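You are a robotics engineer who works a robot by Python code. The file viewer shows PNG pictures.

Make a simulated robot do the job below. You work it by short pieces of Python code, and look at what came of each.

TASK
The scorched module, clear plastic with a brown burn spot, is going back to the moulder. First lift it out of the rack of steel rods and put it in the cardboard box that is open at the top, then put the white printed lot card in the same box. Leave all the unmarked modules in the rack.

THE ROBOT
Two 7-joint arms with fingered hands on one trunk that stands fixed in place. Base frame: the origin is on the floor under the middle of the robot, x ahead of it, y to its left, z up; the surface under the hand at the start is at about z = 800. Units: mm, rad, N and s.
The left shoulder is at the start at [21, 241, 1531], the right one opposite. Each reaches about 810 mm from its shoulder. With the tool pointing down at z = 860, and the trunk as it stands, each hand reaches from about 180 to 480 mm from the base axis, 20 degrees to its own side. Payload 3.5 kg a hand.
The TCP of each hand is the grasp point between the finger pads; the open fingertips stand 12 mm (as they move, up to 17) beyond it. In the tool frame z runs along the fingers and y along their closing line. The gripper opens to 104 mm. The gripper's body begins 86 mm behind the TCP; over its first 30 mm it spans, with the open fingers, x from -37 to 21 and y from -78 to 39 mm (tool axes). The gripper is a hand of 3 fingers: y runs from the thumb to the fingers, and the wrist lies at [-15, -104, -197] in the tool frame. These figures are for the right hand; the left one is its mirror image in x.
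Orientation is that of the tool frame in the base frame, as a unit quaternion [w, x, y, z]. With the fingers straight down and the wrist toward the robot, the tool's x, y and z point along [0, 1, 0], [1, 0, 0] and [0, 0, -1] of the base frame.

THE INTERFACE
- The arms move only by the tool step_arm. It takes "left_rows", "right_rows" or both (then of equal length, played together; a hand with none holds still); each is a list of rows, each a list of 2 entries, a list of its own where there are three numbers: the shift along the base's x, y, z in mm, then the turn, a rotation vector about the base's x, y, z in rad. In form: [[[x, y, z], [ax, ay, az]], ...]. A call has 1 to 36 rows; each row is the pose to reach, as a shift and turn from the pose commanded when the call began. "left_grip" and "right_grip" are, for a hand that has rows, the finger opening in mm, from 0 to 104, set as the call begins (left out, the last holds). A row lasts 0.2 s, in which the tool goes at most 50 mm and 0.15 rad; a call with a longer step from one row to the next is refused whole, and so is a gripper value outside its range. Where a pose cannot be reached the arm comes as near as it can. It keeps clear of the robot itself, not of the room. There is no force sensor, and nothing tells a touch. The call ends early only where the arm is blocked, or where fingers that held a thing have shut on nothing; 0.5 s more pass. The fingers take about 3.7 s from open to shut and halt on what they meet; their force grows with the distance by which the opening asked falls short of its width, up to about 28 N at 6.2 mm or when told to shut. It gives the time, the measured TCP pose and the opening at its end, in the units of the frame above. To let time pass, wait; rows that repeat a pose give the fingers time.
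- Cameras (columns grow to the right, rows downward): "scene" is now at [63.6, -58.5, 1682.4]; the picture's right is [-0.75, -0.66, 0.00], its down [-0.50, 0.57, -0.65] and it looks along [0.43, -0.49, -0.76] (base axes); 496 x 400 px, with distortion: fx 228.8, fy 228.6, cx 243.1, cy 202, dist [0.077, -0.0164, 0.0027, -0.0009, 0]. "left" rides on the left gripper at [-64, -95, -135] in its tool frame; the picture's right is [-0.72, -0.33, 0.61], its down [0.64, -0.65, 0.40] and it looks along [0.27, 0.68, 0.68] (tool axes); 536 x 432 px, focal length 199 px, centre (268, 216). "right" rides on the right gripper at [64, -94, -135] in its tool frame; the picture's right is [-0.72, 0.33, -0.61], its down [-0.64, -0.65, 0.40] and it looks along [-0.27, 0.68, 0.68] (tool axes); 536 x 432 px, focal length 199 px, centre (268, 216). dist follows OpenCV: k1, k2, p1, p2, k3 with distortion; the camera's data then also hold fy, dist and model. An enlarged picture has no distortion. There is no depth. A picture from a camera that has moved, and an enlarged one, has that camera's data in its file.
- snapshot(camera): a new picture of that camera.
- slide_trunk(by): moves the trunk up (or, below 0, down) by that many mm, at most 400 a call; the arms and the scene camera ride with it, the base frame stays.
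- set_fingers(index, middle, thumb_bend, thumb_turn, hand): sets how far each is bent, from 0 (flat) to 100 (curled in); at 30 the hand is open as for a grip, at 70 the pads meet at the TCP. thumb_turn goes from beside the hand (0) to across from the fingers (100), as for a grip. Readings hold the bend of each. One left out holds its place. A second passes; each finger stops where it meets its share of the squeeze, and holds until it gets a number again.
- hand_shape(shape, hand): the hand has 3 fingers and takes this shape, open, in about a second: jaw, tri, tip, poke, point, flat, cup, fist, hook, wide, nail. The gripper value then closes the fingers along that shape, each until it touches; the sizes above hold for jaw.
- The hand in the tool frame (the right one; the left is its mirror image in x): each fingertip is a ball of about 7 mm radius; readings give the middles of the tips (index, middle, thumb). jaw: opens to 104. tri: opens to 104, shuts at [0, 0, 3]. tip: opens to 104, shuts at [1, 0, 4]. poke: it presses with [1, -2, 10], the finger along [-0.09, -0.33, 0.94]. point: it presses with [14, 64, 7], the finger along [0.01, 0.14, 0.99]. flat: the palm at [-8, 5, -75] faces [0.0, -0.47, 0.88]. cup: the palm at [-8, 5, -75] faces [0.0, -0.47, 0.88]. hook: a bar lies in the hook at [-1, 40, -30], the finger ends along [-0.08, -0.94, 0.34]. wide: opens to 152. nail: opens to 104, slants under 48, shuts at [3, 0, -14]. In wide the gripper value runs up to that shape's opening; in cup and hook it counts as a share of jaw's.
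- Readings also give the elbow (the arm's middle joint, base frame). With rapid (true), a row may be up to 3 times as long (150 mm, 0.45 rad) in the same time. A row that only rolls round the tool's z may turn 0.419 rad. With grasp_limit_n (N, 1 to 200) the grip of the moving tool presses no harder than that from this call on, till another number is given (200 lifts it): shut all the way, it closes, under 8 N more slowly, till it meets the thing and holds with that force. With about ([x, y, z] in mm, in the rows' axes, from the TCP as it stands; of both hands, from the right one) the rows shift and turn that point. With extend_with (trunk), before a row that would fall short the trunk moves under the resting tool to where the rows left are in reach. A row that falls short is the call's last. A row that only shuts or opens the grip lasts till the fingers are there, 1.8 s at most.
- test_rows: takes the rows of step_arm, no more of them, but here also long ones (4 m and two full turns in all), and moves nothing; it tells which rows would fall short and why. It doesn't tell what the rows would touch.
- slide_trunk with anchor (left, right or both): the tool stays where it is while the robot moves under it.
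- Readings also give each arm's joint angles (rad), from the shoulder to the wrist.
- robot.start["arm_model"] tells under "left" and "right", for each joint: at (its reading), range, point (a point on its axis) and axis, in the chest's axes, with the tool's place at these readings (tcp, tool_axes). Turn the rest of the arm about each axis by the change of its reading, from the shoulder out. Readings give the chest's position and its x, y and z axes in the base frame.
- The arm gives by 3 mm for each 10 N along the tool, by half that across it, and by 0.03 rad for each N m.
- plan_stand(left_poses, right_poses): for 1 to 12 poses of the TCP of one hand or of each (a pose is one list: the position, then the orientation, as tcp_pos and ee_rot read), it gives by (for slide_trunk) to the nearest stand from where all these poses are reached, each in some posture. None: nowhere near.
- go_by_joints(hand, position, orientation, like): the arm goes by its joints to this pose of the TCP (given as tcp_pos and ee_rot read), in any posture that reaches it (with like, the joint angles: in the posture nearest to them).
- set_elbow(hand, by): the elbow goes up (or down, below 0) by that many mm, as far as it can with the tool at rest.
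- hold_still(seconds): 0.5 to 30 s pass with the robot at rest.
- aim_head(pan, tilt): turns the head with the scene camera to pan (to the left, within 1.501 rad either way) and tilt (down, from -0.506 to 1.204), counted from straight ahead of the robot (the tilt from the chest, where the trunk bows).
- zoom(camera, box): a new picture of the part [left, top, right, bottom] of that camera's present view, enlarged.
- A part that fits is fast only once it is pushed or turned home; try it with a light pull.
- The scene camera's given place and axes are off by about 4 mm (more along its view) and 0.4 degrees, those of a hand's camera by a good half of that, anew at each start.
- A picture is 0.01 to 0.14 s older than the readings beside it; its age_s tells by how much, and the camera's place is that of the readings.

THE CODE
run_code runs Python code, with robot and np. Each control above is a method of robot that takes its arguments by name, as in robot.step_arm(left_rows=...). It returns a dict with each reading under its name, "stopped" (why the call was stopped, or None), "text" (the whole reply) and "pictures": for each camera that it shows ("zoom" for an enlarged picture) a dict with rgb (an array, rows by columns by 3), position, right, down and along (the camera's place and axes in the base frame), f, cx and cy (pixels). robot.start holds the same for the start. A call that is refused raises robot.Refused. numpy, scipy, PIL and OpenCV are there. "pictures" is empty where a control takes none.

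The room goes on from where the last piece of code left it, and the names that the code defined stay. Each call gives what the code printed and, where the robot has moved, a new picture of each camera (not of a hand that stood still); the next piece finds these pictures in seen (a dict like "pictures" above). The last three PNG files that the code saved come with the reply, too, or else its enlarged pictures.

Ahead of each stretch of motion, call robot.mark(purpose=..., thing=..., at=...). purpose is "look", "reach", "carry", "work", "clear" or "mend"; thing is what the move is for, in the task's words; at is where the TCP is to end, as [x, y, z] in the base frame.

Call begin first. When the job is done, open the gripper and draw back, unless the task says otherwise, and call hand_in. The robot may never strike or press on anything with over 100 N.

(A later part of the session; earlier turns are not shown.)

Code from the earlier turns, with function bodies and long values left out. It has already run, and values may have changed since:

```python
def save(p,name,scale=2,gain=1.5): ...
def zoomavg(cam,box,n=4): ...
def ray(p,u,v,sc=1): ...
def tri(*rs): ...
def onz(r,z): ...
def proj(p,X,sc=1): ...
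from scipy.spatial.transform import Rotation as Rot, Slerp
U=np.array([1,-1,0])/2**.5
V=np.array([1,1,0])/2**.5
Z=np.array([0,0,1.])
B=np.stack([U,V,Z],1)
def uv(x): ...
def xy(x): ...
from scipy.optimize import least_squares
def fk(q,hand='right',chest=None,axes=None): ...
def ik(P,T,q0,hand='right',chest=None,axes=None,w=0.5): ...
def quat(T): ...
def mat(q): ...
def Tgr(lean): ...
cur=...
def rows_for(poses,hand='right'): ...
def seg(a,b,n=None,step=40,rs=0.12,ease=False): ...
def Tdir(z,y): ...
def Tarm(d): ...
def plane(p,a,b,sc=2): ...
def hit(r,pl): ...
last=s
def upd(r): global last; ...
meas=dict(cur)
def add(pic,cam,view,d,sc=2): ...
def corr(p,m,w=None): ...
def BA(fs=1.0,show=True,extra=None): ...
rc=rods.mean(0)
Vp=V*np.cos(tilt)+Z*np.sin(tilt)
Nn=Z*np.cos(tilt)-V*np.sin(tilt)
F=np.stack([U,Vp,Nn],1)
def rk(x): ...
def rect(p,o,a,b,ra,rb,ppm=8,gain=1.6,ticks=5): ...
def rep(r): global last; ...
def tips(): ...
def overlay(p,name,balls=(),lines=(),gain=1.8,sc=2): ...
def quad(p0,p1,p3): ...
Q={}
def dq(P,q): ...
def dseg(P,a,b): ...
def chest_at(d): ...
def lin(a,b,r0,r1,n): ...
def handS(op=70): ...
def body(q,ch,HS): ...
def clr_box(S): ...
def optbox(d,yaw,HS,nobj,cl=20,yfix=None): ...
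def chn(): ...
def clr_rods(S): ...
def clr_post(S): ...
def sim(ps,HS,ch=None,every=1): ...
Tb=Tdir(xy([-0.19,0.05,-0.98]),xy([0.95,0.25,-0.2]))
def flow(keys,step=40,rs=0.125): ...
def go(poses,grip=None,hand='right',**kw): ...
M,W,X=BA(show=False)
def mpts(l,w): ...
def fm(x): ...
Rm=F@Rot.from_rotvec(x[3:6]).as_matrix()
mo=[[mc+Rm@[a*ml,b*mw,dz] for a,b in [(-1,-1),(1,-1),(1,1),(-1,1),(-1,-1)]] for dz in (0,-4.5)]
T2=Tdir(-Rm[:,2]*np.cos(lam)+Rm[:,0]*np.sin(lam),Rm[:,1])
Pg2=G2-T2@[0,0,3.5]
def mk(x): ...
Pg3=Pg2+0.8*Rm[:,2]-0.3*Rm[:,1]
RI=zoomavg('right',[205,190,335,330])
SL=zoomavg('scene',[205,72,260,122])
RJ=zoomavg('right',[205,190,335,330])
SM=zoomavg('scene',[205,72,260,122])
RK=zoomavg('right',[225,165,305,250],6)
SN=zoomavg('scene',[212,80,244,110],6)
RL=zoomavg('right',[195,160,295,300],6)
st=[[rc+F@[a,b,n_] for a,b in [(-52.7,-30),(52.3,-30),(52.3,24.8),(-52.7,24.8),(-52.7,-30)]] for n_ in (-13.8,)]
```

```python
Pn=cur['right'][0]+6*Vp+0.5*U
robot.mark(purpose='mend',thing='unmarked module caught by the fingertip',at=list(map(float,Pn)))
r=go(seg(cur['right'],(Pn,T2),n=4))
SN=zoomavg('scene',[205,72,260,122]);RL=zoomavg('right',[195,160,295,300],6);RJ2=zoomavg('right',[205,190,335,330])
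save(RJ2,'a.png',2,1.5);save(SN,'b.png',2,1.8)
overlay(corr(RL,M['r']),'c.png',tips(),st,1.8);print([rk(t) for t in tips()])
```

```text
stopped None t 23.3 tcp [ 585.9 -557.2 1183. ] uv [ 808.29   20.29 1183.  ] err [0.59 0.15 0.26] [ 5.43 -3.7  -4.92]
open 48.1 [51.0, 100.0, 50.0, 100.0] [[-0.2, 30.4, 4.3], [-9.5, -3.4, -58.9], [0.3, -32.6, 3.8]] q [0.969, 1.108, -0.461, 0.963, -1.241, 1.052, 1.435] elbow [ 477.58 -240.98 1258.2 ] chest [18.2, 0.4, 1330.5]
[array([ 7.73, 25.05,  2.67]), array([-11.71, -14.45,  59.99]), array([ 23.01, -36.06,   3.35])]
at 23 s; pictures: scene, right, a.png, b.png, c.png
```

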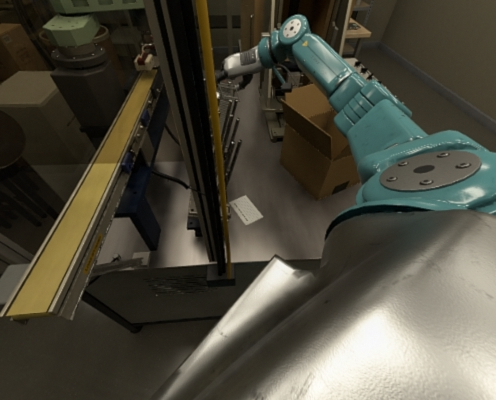

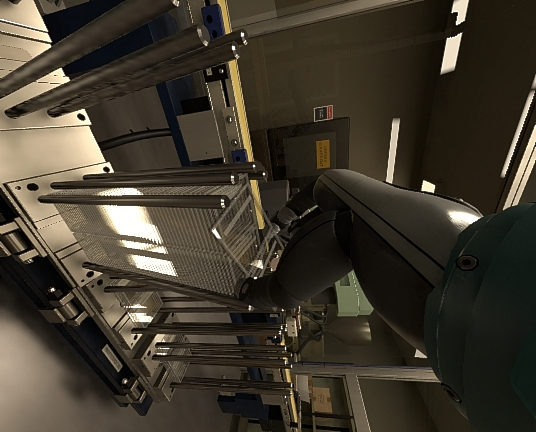

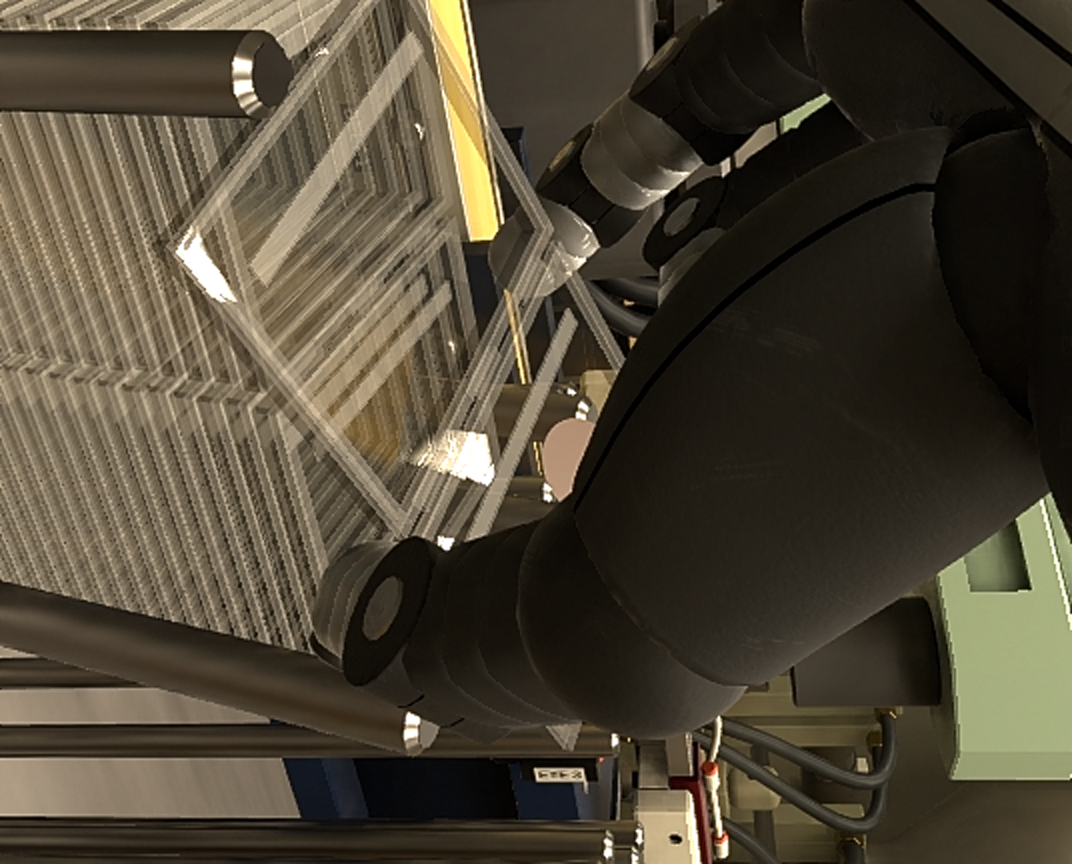

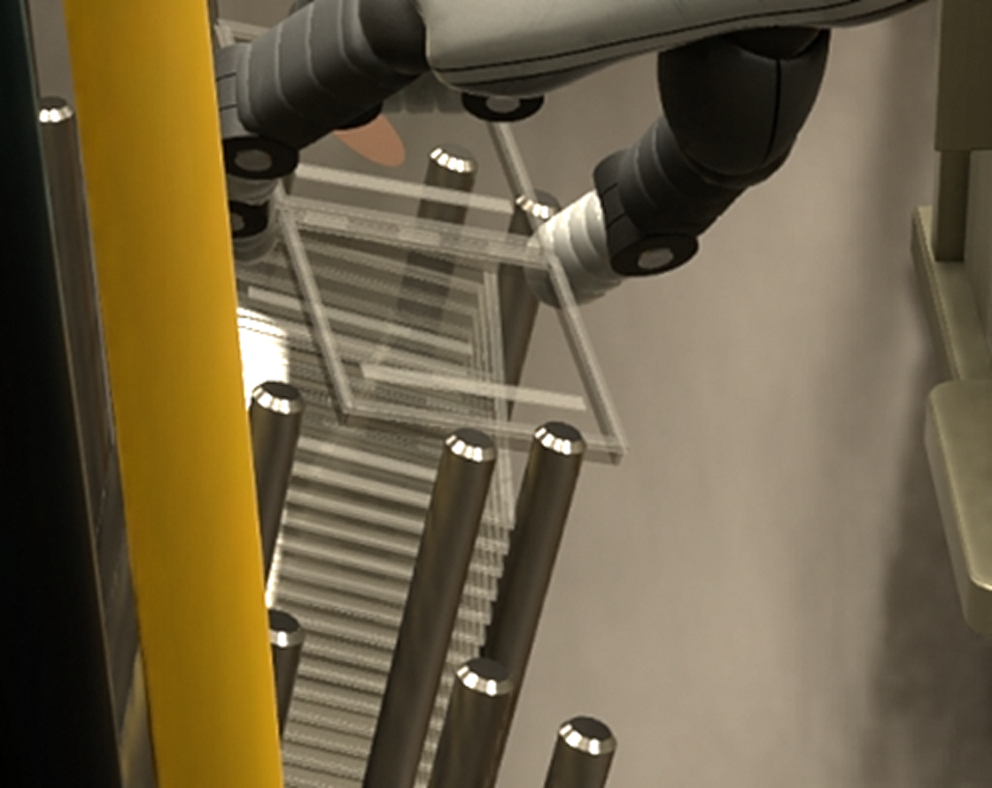

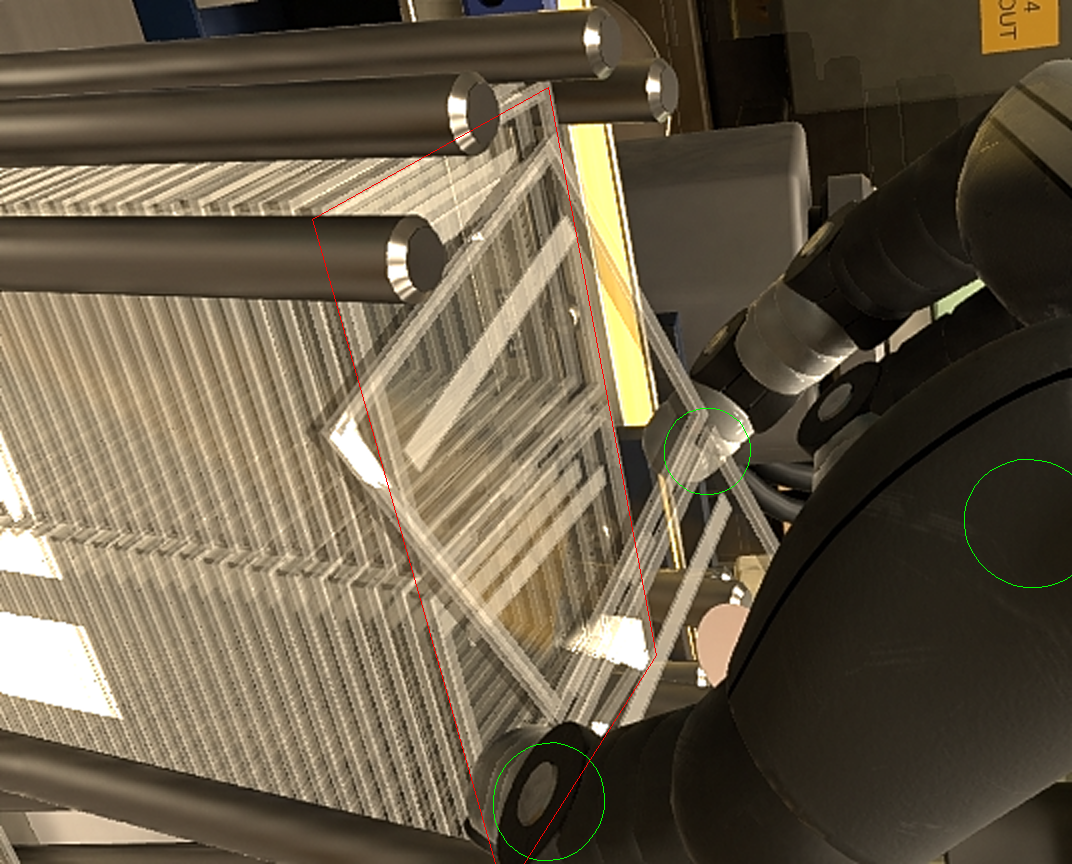

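```python
robot.mark(purpose='carry',thing='scorched module',at=list(map(float,xy([770,-356,955]))))
Pn=cur['right'][0]+28*Nn+2*U
r=go(seg(cur['right'],(Pn,T2),n=6,ease=True))
SN=zoomavg('scene',[205,62,260,112]);RJ3=zoomavg('right',[205,190,335,330])
save(RJ3,'a.png',2,1.5);save(SN,'b.png',2,1.8)
```

```text
stopped None t 25.0 tcp [ 579.7 -565.1 1210.2] uv [ 809.5    10.32 1210.2 ] err [-1.46 -0.77  0.59] [ 5.43 -3.7  -4.92]
open 34.0 [59.0, 100.0, 56.0, 100.0] [[1.2, 21.6, 2.1], [-9.1, -3.1, -57.9], [0.7, -23.0, 1.8]] q [1.04, 1.127, -0.471, 0.949, -1.262, 1.108, 1.464] elbow [ 480.41 -238.58 1274.7 ] chest [18.1, 0.4, 1330.5]
at 25 s; pictures: scene, right, a.png, b.png
```

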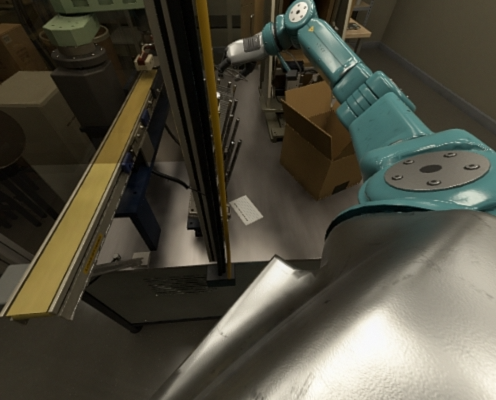

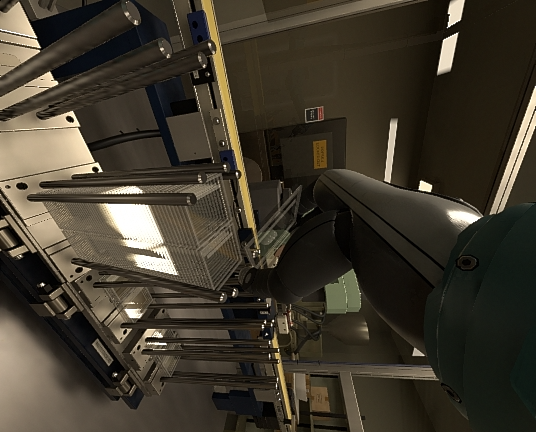

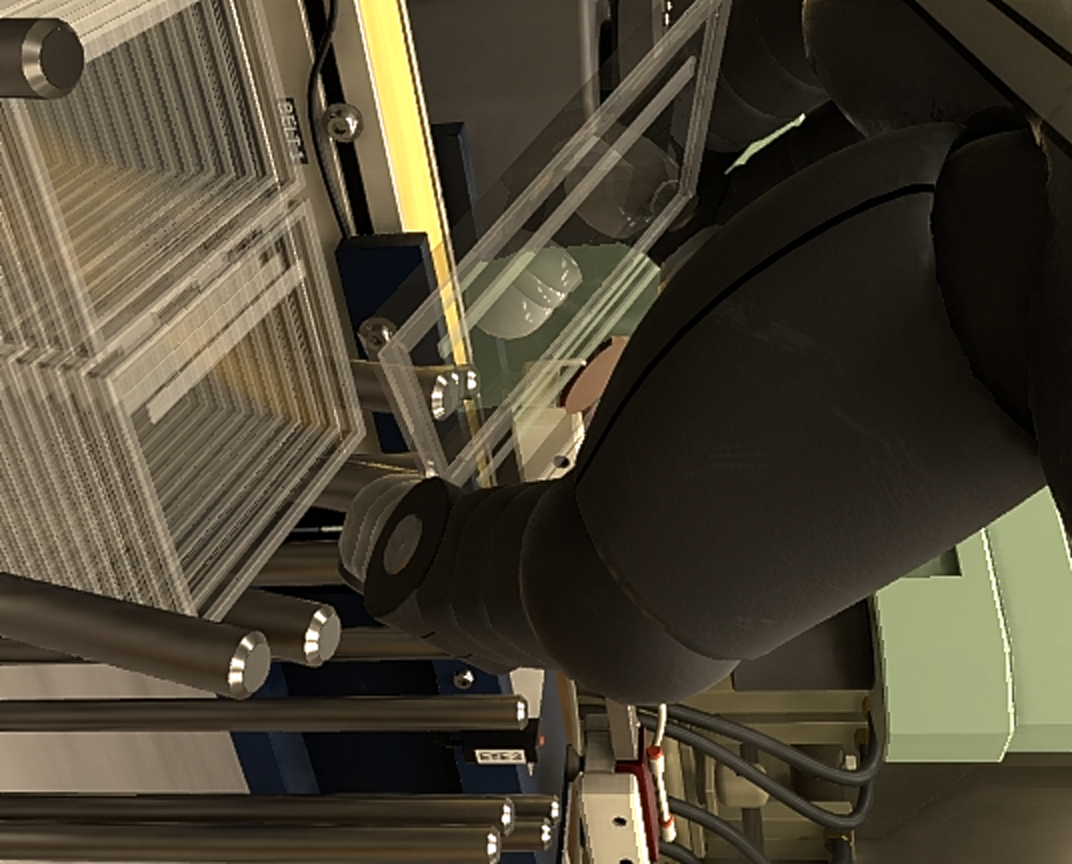

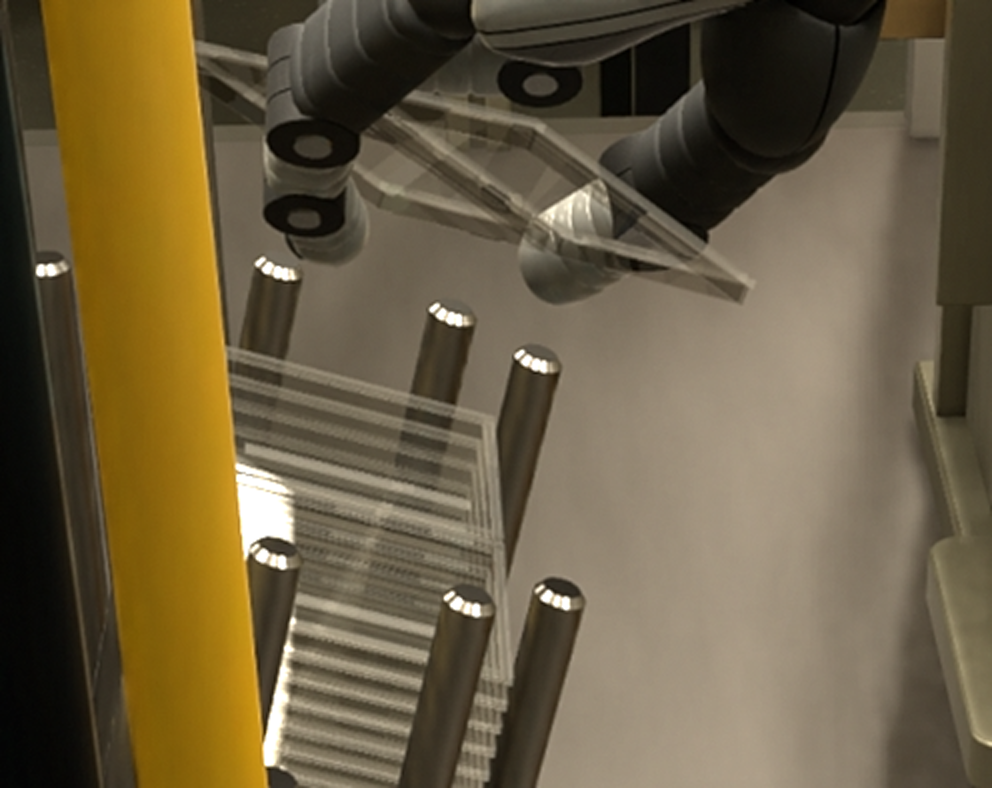

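```python
r=robot.snapshot(camera='right');print(r['text'])
SN2=zoomavg('scene',[205,62,260,112]);RJ4=zoomavg('right',[225,175,345,305],6)
print(np.abs(SN2['rgb']-SN['rgb']).mean())
save(RJ4,'a.png',2,2.3);save(SN2,'b.png',2,2.0)
```

```text
taken
0.42434015269363023
at 25 s; pictures: a.png, b.png
```

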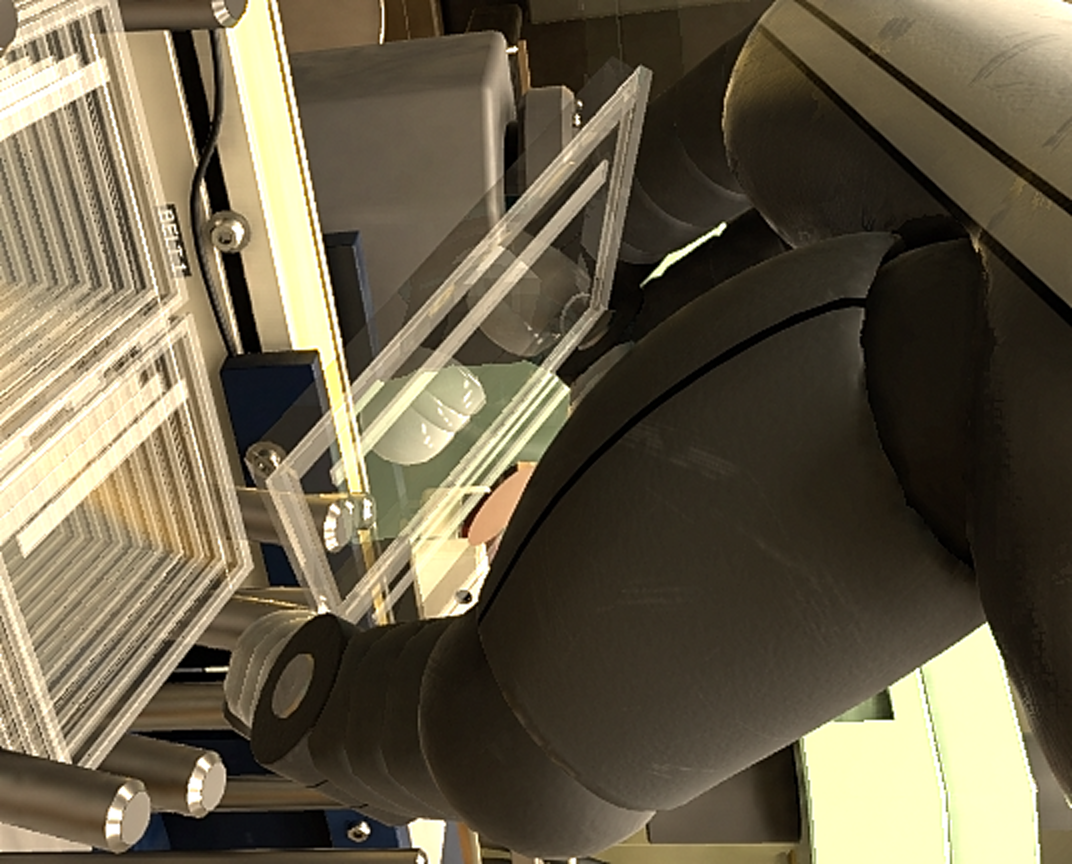

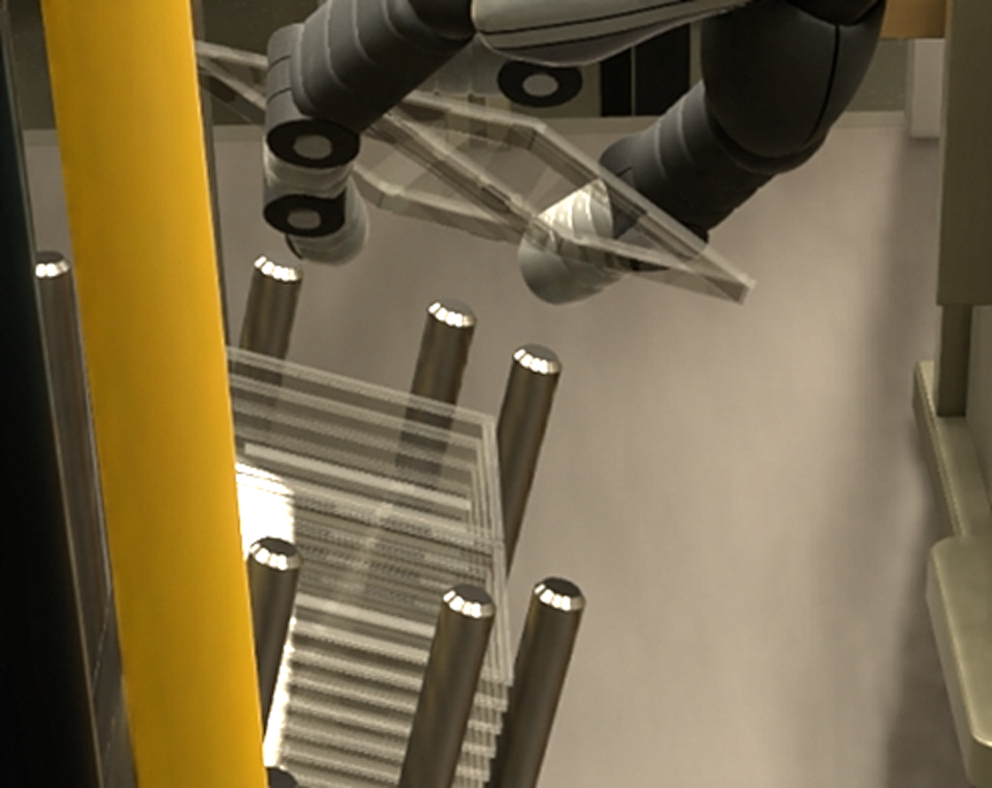

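```python
RJc=corr(RJ4,M['r']);SNc=corr(SN2,M['s']);Pm,Tm=meas['right']
mr2=dict(NL=(651,70),NR=(284,473),mL=(611,309),mR=(345,607));ms2=dict(NR=(755,285))
def fm2(x):
    R_=Rot.from_rotvec(x[3:6]).as_matrix()@Rm;c=Pm+x[:3];mp=mpts(53,27.3)
    return np.r_[np.ravel([proj(SNc,c+R_@mp[k],2)[0]-ms2[k] for k in ms2]),np.ravel([proj(RJc,c+R_@mp[k],2)[0]-mr2[k] for k in mr2])]
r_=least_squares(fm2,[0,0,15,0,0,0]);x=r_.x;print(r_.fun)
R_=Rot.from_rotvec(x[3:6]).as_matrix()@Rm;c=Pm+x[:3]
cT=Tm.T@(c-Pm);RT=Tm.T@R_;print(cT);print(RT);print(B.T@R_)
for k,v in mpts(53,27.3).items(): print(k,cT+RT@v,rk(c+R_@v))
mo2=[[c+R_@[a*53,b*27.3,0] for a,b in [(0,-1),(1,-1),(1,1),(-1,1),(-1,-1),(0,-1),(0,1)]]]
overlay(RJc,'a.png',tips(),mo2,2);overlay(SNc,'b.png',tips(),mo2,2)
```

```text
[-12.64  -3.41   7.79  -6.96  -4.96   3.39   0.18  -7.16  -6.23  12.64]
[  0.95   7.06 -16.39]
[[-0.56 -0.11 -0.82]
 [ 0.32  0.89 -0.33]
 [ 0.77 -0.45 -0.46]]
[[ 0.79 -0.39  0.48]
 [ 0.6   0.67 -0.44]
 [-0.15  0.63  0.76]]
FL [-31.55  48.12  12.12] [33.57 48.   43.1 ]
FR [-25.67  -0.41  36.43] [54.81  3.18 20.27]
NR [ 33.45 -33.99 -44.89] [-28.84 -53.12  52.96]
NL [ 27.57  14.54 -69.2 ] [-50.08  -8.3   75.79]
mL [ -1.99  31.33 -28.54] [-8.26 19.85 59.44]
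mR [  3.89 -17.2   -4.23] [ 12.99 -24.97  36.61]
spot [-16.01  21.41   3.55] [23.27 17.68 41.37]
at 25 s; pictures: a.png, b.png
```

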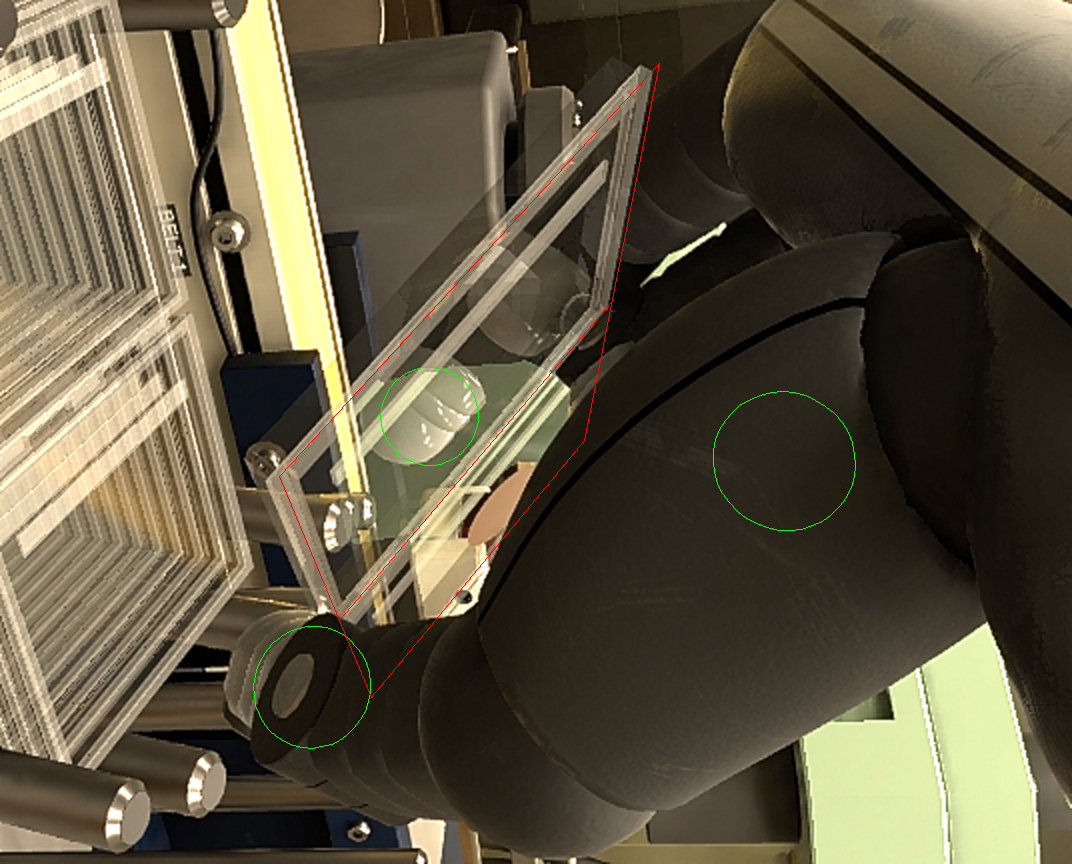

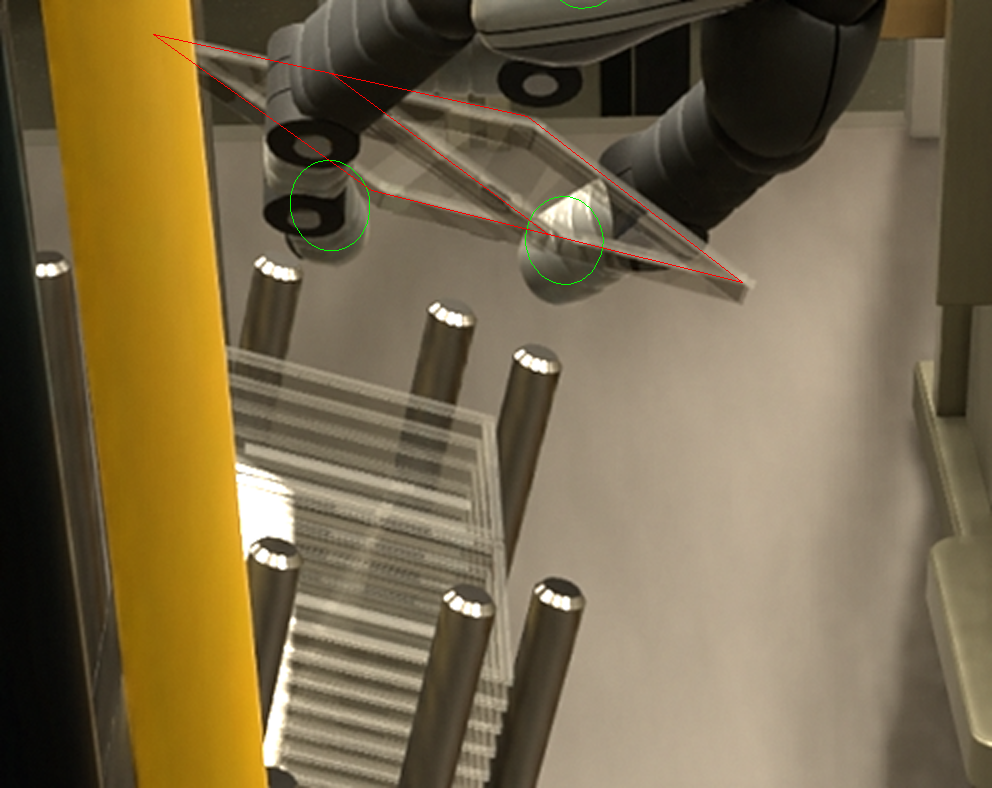

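```python
modT=np.array([cT+RT@[a,b,-2] for a in(-53,0,53) for b in(-27,27)])
HSm=np.r_[handS(80),np.c_[modT,np.full(6,3)]]
Ty=Rot.from_rotvec(Z*np.radians(-68)).as_matrix()@T2
ps=flow([cur['right'],(cur['right'][0]+12*Z-25*V,Rot.from_rotvec(Z*np.radians(-4)).as_matrix()@T2),(xy([805,-320,1200]),Ty),(xy([772,-348,1130]),Tb),(xy([766,-349,1085]),Tb)],step=34,rs=0.115)
print(len(ps),robot.test_rows(right_rows=rows_for(ps))['text']);q=sim(ps,HSm)
```

```text
23 every row is in reach
right fingertips at the last pose, as now bent (base frame): [[313.0, -798.0, 1078.0], [294.0, -805.0, 1141.0], [276.0, -776.0, 1087.0]]
0 [ 810.    1. 1216.] [ 1.02  1.16 -0.47  0.99 -1.26  1.09  1.5 ] e0.0 box 154 rods 22 post 161 low 1192 elb [ 476. -248. 1276.]
1 [ 810.  -24. 1222.] [ 0.93  1.25 -0.44  1.08 -1.23  1.01  1.57] e0.0 box 149 rods 33 post 173 low 1197 elb [ 466. -274. 1282.]
2 [ 810.  -57. 1221.] [ 0.77  1.39 -0.44  1.19 -1.14  0.87  1.64] e0.0 box 128 rods 52 post 183 low 1197 elb [ 450. -306. 1297.]
3 [ 810.  -90. 1220.] [ 0.66  1.55 -0.52  1.27 -0.98  0.68  1.67] e0.0 box 111 rods 63 post 191 low 1196 elb [ 432. -334. 1328.]
4 [ 809. -122. 1219.] [ 0.66  1.69 -0.67  1.34 -0.84  0.52  1.68] e0.0 box 98 rods 81 post 194 low 1195 elb [ 416. -350. 1357.]
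5 [ 809. -154. 1218.] [ 0.66  1.79 -0.79  1.4  -0.78  0.4   1.73] e0.0 box 92 rods 107 post 194 low 1193 elb [ 402. -361. 1378.]
6 [ 809. -186. 1216.] [ 0.63  1.86 -0.85  1.44 -0.76  0.29  1.8 ] e0.0 box 91 rods 135 post 194 low 1192 elb [ 390. -366. 1395.]
7 [ 808. -217. 1214.] [ 0.57  1.94 -0.89  1.47 -0.74  0.19  1.88] e0.0 box 96 rods 165 post 194 low 1189 elb [ 382. -367. 1414.]
8 [ 808. -246. 1211.] [ 0.48  2.01 -0.92  1.49 -0.7   0.08  1.96] e0.0 box 105 rods 195 post 194 low 1187 elb [ 377. -363. 1433.]
9 [ 807. -275. 1209.] [ 0.37  2.07 -0.94  1.51 -0.63 -0.02  2.02] e0.0 box 111 rods 220 post 194 low 1184 elb [ 376. -354. 1452.]
10 [ 806. -301. 1205.] [ 0.25  2.12 -0.95  1.51 -0.54 -0.11  2.07] e0.0 box 113 rods 242 post 194 low 1181 elb [ 379. -341. 1467.]
11 [ 805. -321. 1199.] [ 0.11  2.17 -0.95  1.52 -0.41 -0.2   2.11] e0.0 box 112 rods 248 post 194 low 1175 elb [ 387. -323. 1481.]
12 [ 802. -329. 1193.] [ 0.05  2.19 -0.93  1.48 -0.34 -0.12  2.16] e0.0 box 115 rods 249 post 192 low 1170 elb [ 393. -314. 1485.]
13 [ 799. -333. 1189.] [ 0.02  2.18 -0.91  1.41 -0.3   0.01  2.21] e0.0 box 115 rods 253 post 191 low 1165 elb [ 396. -311. 1483.]
14 [ 796. -336. 1185.] [-0.01  2.17 -0.89  1.32 -0.26  0.15  2.25] e0.0 box 111 rods 260 post 190 low 1157 elb [ 401. -309. 1479.]
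15 [ 793. -338. 1180.] [-0.05  2.14 -0.86  1.22 -0.23  0.3   2.29] e0.0 box 106 rods 268 post 189 low 1149 elb [ 408. -308. 1471.]
16 [ 790. -340. 1175.] [-0.1   2.11 -0.82  1.11 -0.21  0.45  2.33] e0.0 box 102 rods 276 post 187 low 1141 elb [ 416. -306. 1461.]
17 [ 787. -342. 1169.] [-0.17  2.06 -0.76  0.98 -0.18  0.61  2.37] e0.0 box 96 rods 285 post 186 low 1132 elb [ 425. -304. 1446.]
18 [ 783. -344. 1161.] [-0.28  2.   -0.66  0.82 -0.16  0.77  2.4 ] e0.0 box 90 rods 294 post 183 low 1122 elb [ 436. -301. 1426.]
19 [ 779. -346. 1150.] [-0.49  1.94 -0.5   0.62 -0.12  0.94  2.43] e0.0 box 82 rods 300 post 180 low 1109 elb [ 449. -295. 1398.]
20 [ 771. -348. 1124.] [-0.69  1.89 -0.35  0.51 -0.06  1.01  2.43] e0.0 box 64 rods 288 post 179 low 1082 elb [ 456. -293. 1373.]
21 [ 768. -349. 1098.] [-0.72  1.86 -0.33  0.56 -0.06  0.95  2.41] e0.0 box 52 rods 287 post 180 low 1056 elb [ 455. -297. 1366.]
22 [ 766. -349. 1085.] [-0.76  1.85 -0.3   0.57 -0.05  0.92  2.4 ] e0.0 box 47 rods 286 post 180 low 1043 elb [ 455. -298. 1361.]
at 25 s; pictures: scene
```

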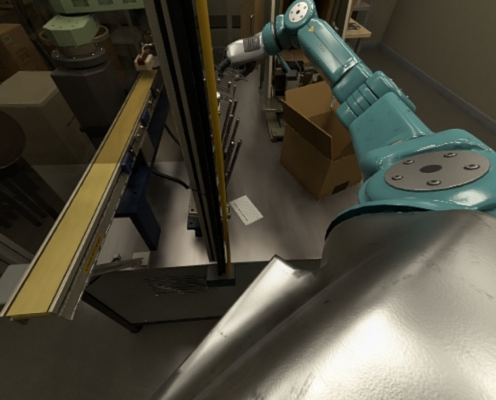

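```python
Ty=Rot.from_rotvec(Z*np.radians(-58)).as_matrix()@T2
ps=flow([cur['right'],(cur['right'][0]+12*Z-25*V,Rot.from_rotvec(Z*np.radians(-4)).as_matrix()@T2),(xy([848,-325,1195]),Ty),(xy([775,-348,1125]),Tb),(xy([766,-349,1085]),Tb)],step=34,rs=0.115)
tx=robot.test_rows(right_rows=rows_for(ps))['text'];print(len(ps),tx);q=sim(ps,HSm,every=3)
if tx.startswith('every'):
    r=go(ps)
    S,_,_=body(np.array(last['right_joint angles']),chn(),HSm);print(clr_box(S).min(0).round())
    SI=zoomavg('scene',[275,50,405,180]);save(SI,'a.png',2,1.8)
    RJ5=zoomavg('right',[225,175,345,305]);save(RJ5,'b.png',2,1.8)
```

```text
23 every row is in reach
right fingertips at the last pose, as now bent (base frame): [[313.0, -798.0, 1078.0], [294.0, -805.0, 1141.0], [276.0, -776.0, 1087.0]]
0 [ 810.    1. 1217.] [ 1.02  1.16 -0.47  0.99 -1.26  1.09  1.5 ] e0.0 box 154 rods 23 post 161 low 1192 elb [ 476. -248. 1277.]
3 [ 815.  -92. 1220.] [ 0.67  1.5  -0.45  1.2  -1.    0.77  1.62] e0.0 box 108 rods 62 post 188 low 1195 elb [ 438. -326. 1316.]
6 [ 828. -191. 1214.] [ 0.67  1.75 -0.79  1.23 -0.62  0.5   1.52] e0.0 box 93 rods 137 post 194 low 1190 elb [ 407. -357. 1368.]
9 [ 843. -290. 1204.] [ 0.65  1.83 -0.95  1.16 -0.53  0.33  1.6 ] e0.0 box 114 rods 231 post 194 low 1179 elb [ 395. -365. 1383.]
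12 [ 842. -333. 1187.] [ 0.16  1.95 -0.8   1.16 -0.44  0.16  1.96] e0.0 box 116 rods 267 post 194 low 1164 elb [ 407. -340. 1423.]
15 [ 824. -340. 1174.] [-0.12  1.98 -0.66  0.97 -0.33  0.45  2.22] e0.0 box 126 rods 279 post 188 low 1143 elb [ 425. -315. 1429.]
18 [ 800. -344. 1157.] [-0.49  1.92 -0.39  0.62 -0.23  0.86  2.38] e0.0 box 101 rods 297 post 180 low 1118 elb [ 450. -295. 1397.]
21 [ 769. -349. 1098.] [-0.74  1.85 -0.26  0.54 -0.12  0.96  2.43] e0.0 box 53 rods 286 post 180 low 1056 elb [ 455. -298. 1363.]
22 [ 766. -349. 1085.] [-0.75  1.83 -0.26  0.57 -0.12  0.92  2.42] e0.0 box 47 rods 287 post 181 low 1043 elb [ 454. -301. 1359.]
stopped None t 30.1 tcp [ 296.1 -787.7 1083.5] uv [ 766.36 -347.61 1083.5 ] err [ 1.24  0.72 -1.5 ] [ 1.33 -1.5  -4.72]
open 32.4 [60.0, 100.0, 57.0, 100.0] [[1.2, 21.6, 2.1], [-8.3, -3.1, -56.3], [0.8, -23.7, 2.9]] q [-0.782, 1.873, -0.358, 0.588, 0.047, 0.906, 2.372] elbow [ 455.73 -294.65 1366.8 ] chest [18.1, 0.5, 1330.6]
[460. 399. 344. 295. 256. 256. 235. 220. 225. 204. 187. 172. 160. 152. 141. 118. 100.  96. 105. 114. 111. 112. 106.  99.  93. 100.  82.  65.  49.  48. 135. 137. 139. 141. 124.  83. 105.  85. 113.
  75. 122.]
at 30 s; pictures: scene, right, a.png, b.png
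```

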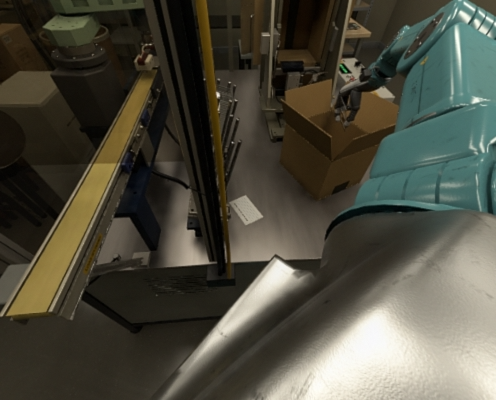

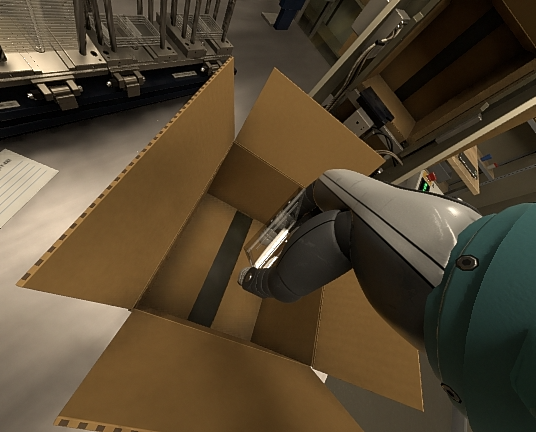

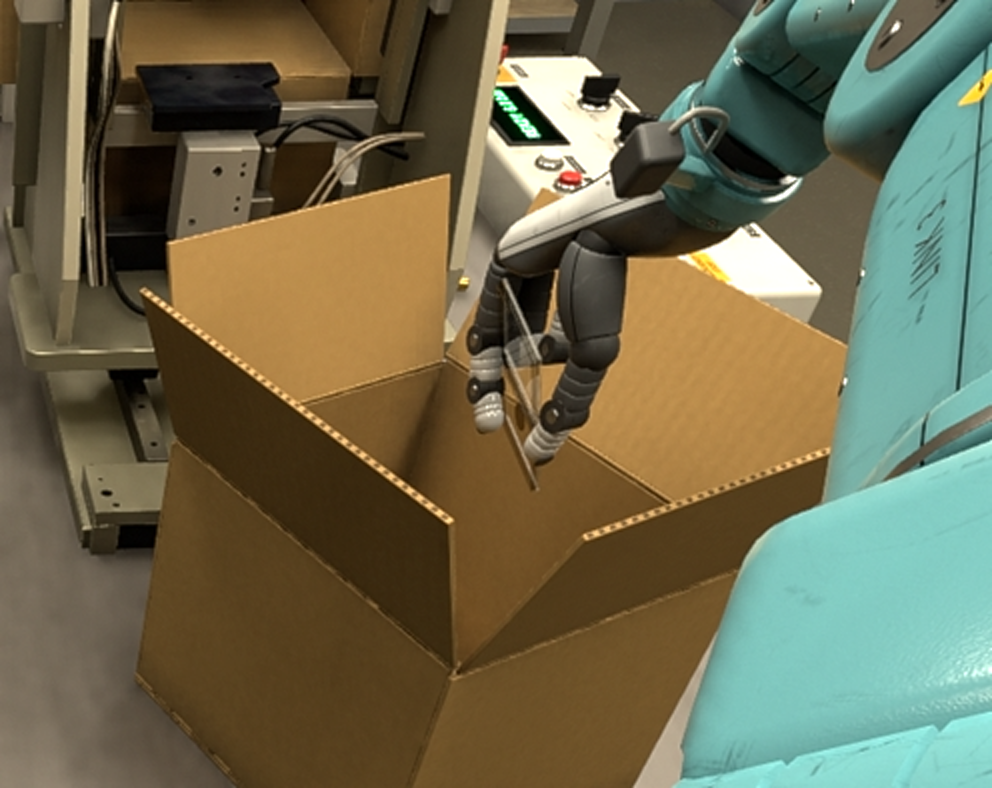

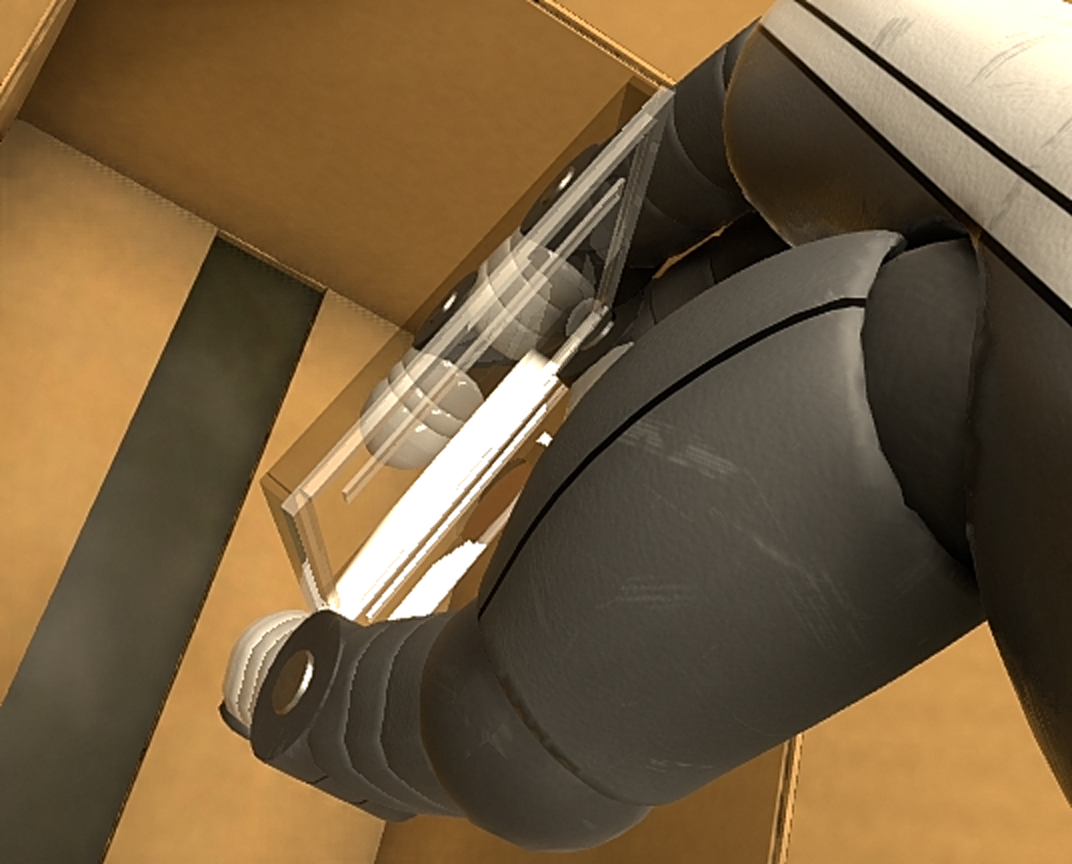

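```python
RM=zoomavg('right',[0,0,536,432]);RMt=meas['right']
RN=zoomavg('right',[0,135,80,235]);
ls=[[p0,p0+a*la,p0+a*la+b*lb,p0+b*lb,p0] for p0,a,la,b,lb in Q.values()]
overlay(corr(RM,M['r']),'a.png',[],ls,1.5);save(RN,'b.png',2,1.5)
HS70=np.r_[handS(66),np.c_[modT,np.full(6,3)]]
q=np.array(last['right_joint angles'])
for d in range(220,381,20):
    ch=chest_at(d);P=meas['right'][0]-Z*(d-200)
    q,e=ik(P,Tb,q,chest=ch[0],axes=ch[1]);S,_,_=body(q,ch,HS70);c_=clr_box(S).min(0)
    P2=P+xy([10,-8,0]);q2,e2=ik(P2,Tb,q,chest=ch[0],axes=ch[1]);S2_,_,_=body(q2,ch,HS70);c2=clr_box(S2_).min(0)
    print(d,uv(P).round(),q,round(e,1),c_.min().round(),c_.argmin(),clr_post(S).min().round(),'|',q2[[0,3]],round(e2,1),c2.min().round(),c2.argmin())
```

```text
220 [ 766. -348. 1064.] [-0.74  1.87 -0.38  0.6   0.04  0.91  2.36] 0.0 46.0 29 176.0 | [-1.15  0.35] 1.8 51.0 29
240 [ 766. -348. 1044.] [-0.68  1.87 -0.43  0.62  0.04  0.9   2.35] 0.0 39.0 29 173.0 | [-1.15  0.34] 0.8 45.0 29
260 [ 766. -348. 1024.] [-0.62  1.86 -0.48  0.64  0.04  0.89  2.35] 0.0 33.0 29 170.0 | [-1.13  0.34] 0.0 39.0 29
280 [ 766. -348. 1004.] [-0.56  1.87 -0.53  0.66  0.05  0.88  2.34] 0.0 26.0 29 166.0 | [-1.01  0.39] 0.0 32.0 29
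300 [ 766. -348.  984.] [-0.5   1.87 -0.58  0.68  0.06  0.88  2.32] 0.0 21.0 28 162.0 | [-0.9   0.44] 0.0 26.0 28
320 [ 766. -348.  964.] [-0.44  1.87 -0.64  0.7   0.07  0.87  2.31] 0.0 18.0 28 158.0 | [-0.8   0.48] 0.0 24.0 28
340 [ 766. -348.  944.] [-0.38  1.88 -0.69  0.72  0.09  0.86  2.29] 0.0 11.0 14 153.0 | [-0.69  0.51] 0.0 15.0 14
360 [ 766. -348.  924.] [-0.32  1.88 -0.75  0.74  0.11  0.86  2.27] 0.0 -3.0 14 148.0 | [-0.59  0.54] 0.0 2.0 14
380 [ 766. -348.  904.] [-0.26  1.89 -0.8   0.76  0.13  0.85  2.25] 0.0 -13.0 12 143.0 | [-0.48  0.57] 0.0 -13.0 12
at 30 s; pictures: a.png, b.png
```

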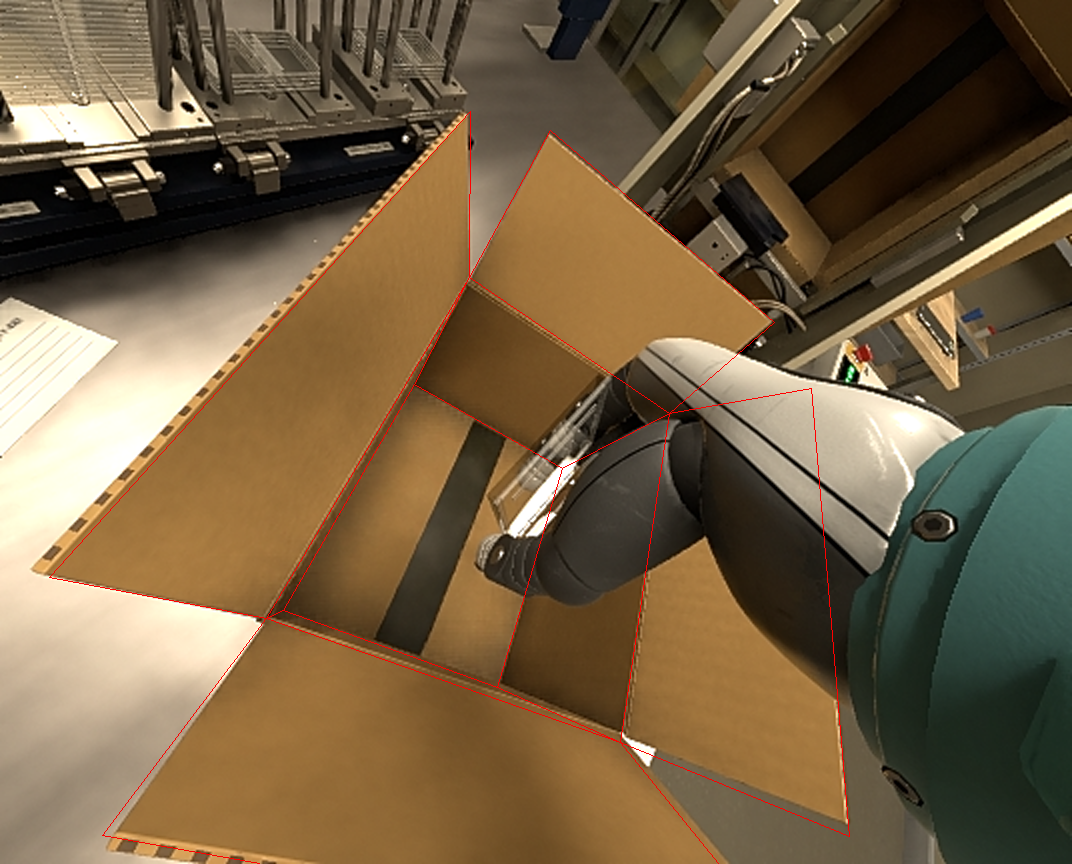

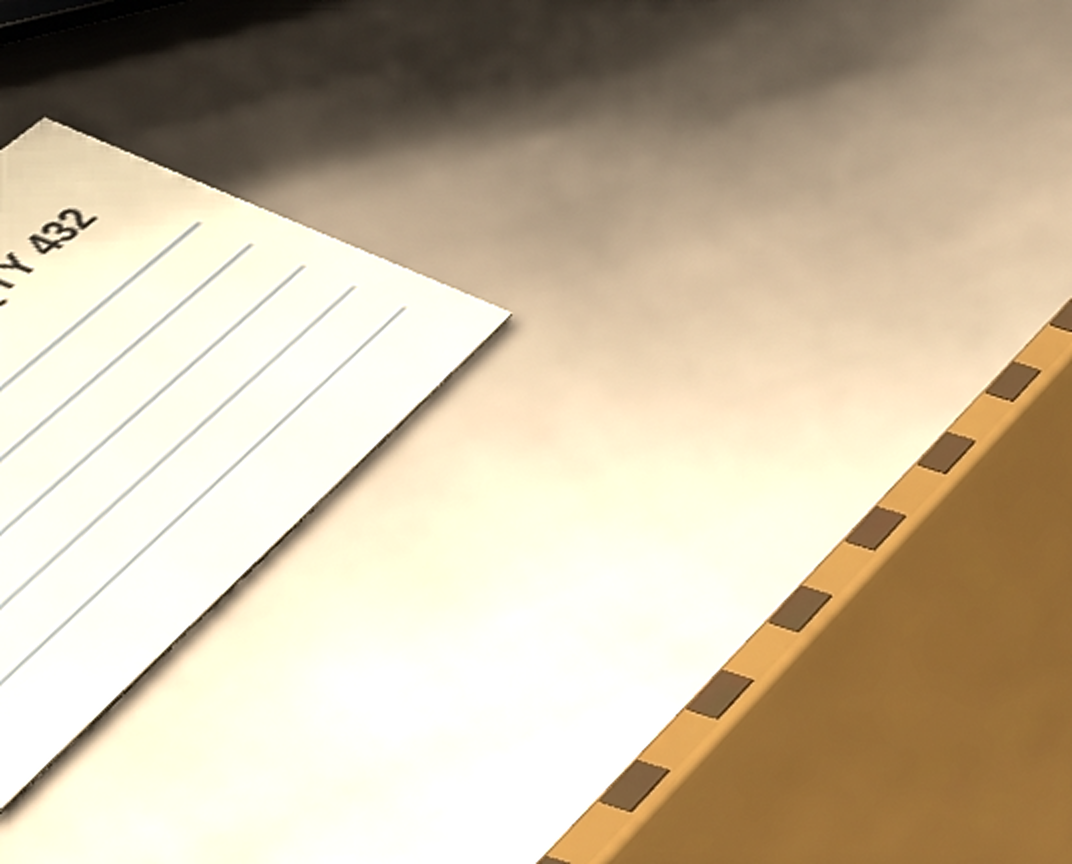

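```python
robot.mark(purpose='carry',thing='scorched module',at=list(map(float,cur['right'][0]-130*Z)))
r=robot.slide_trunk(by=-130);cur['right']=(cur['right'][0]-130*Z,Tb);rep(r);print(r['chest axes'],r['left_tcp_pos'])
S,_,_=body(np.array(last['right_joint angles']),chn(),HS70);print(clr_box(S).min(0).round())
```

```text
stopped None t 32.3 tcp [ 295.6 -788.1  955. ] uv [ 766.29 -348.25  955.  ] err [0.74 0.32 0.  ] [ 1.33 -1.5  -4.72]
open 32.4 [60.0, 100.0, 57.0, 100.0] [[1.2, 21.6, 2.1], [-8.3, -3.1, -56.3], [0.8, -23.7, 2.9]] q [-0.314, 1.852, -0.656, 0.717, -0.045, 0.862, 2.354] elbow [ 459.05 -297.69 1248.9 ] chest [47.5, 0.3, 1200.1]
[[0.9914, 0.0, -0.1312], [0.0, 1.0, 0.0], [0.1312, 0.0, 0.9914]] [399.4, 240.4, 1081.2]
[406. 340. 276. 217. 168. 168. 136. 111. 116.  89.  66.  47.  33.  30.  20.  15.  25.  40.  57.  70.  68.  72.  72.  72.  72.  52.  38.  26.  18.  24.  52.  47.  41.  36.  20.  40.  60.  56.  82.
  61. 104.]
at 32 s; pictures: scene, right, left
```

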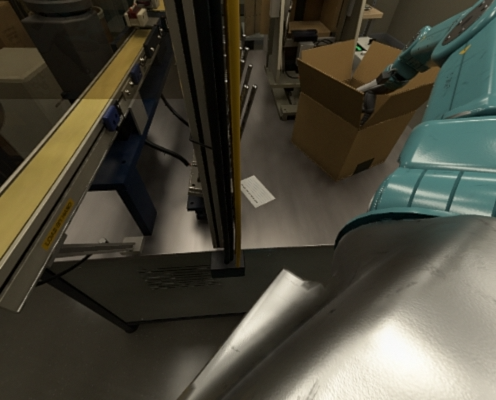

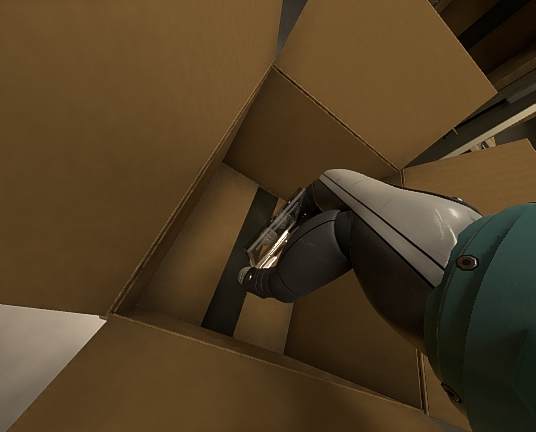

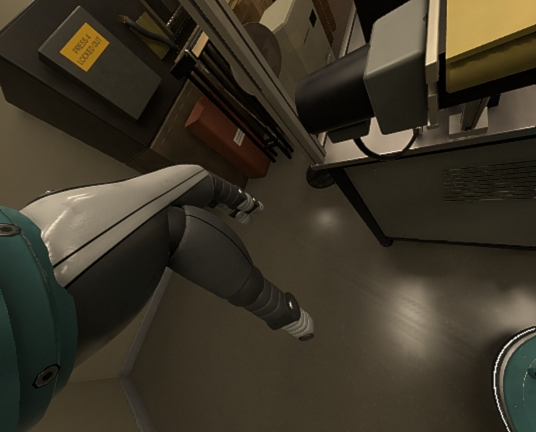

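```python
Pn=cur['right'][0]+xy([5,-4,0])
robot.mark(purpose='clear',thing='scorched module',at=list(map(float,Pn)))
r=go(seg(cur['right'],(Pn,Tb),n=5),grip=68)
RO=zoomavg('right',[130,150,330,350]);save(RO,'a.png',2,1.8)
SO=zoomavg('scene',[228,165,288,215]);save(SO,'b.png',2,1.5)
SP=zoomavg('scene',[180,150,360,320]);save(SP,'c.png',2,1.8)
```

```text
stopped None t 33.7 tcp [ 294.6 -794.3  953.5] uv [ 769.97 -353.34  953.5 ] err [-0.97  0.49 -1.5 ] [ 1.33 -1.5  -4.72]
open 66.7 [43.0, 93.0, 45.0, 100.0] [[0.3, 41.8, 3.4], [-8.3, -3.9, -47.8], [0.0, -42.5, 2.9]] q [-0.428, 1.82, -0.525, 0.628, -0.07, 0.909, 2.358] elbow [ 466.62 -296.35 1236.2 ] chest [47.5, 0.3, 1200.0]
at 34 s; pictures: scene, right, a.png, b.png, c.png
```

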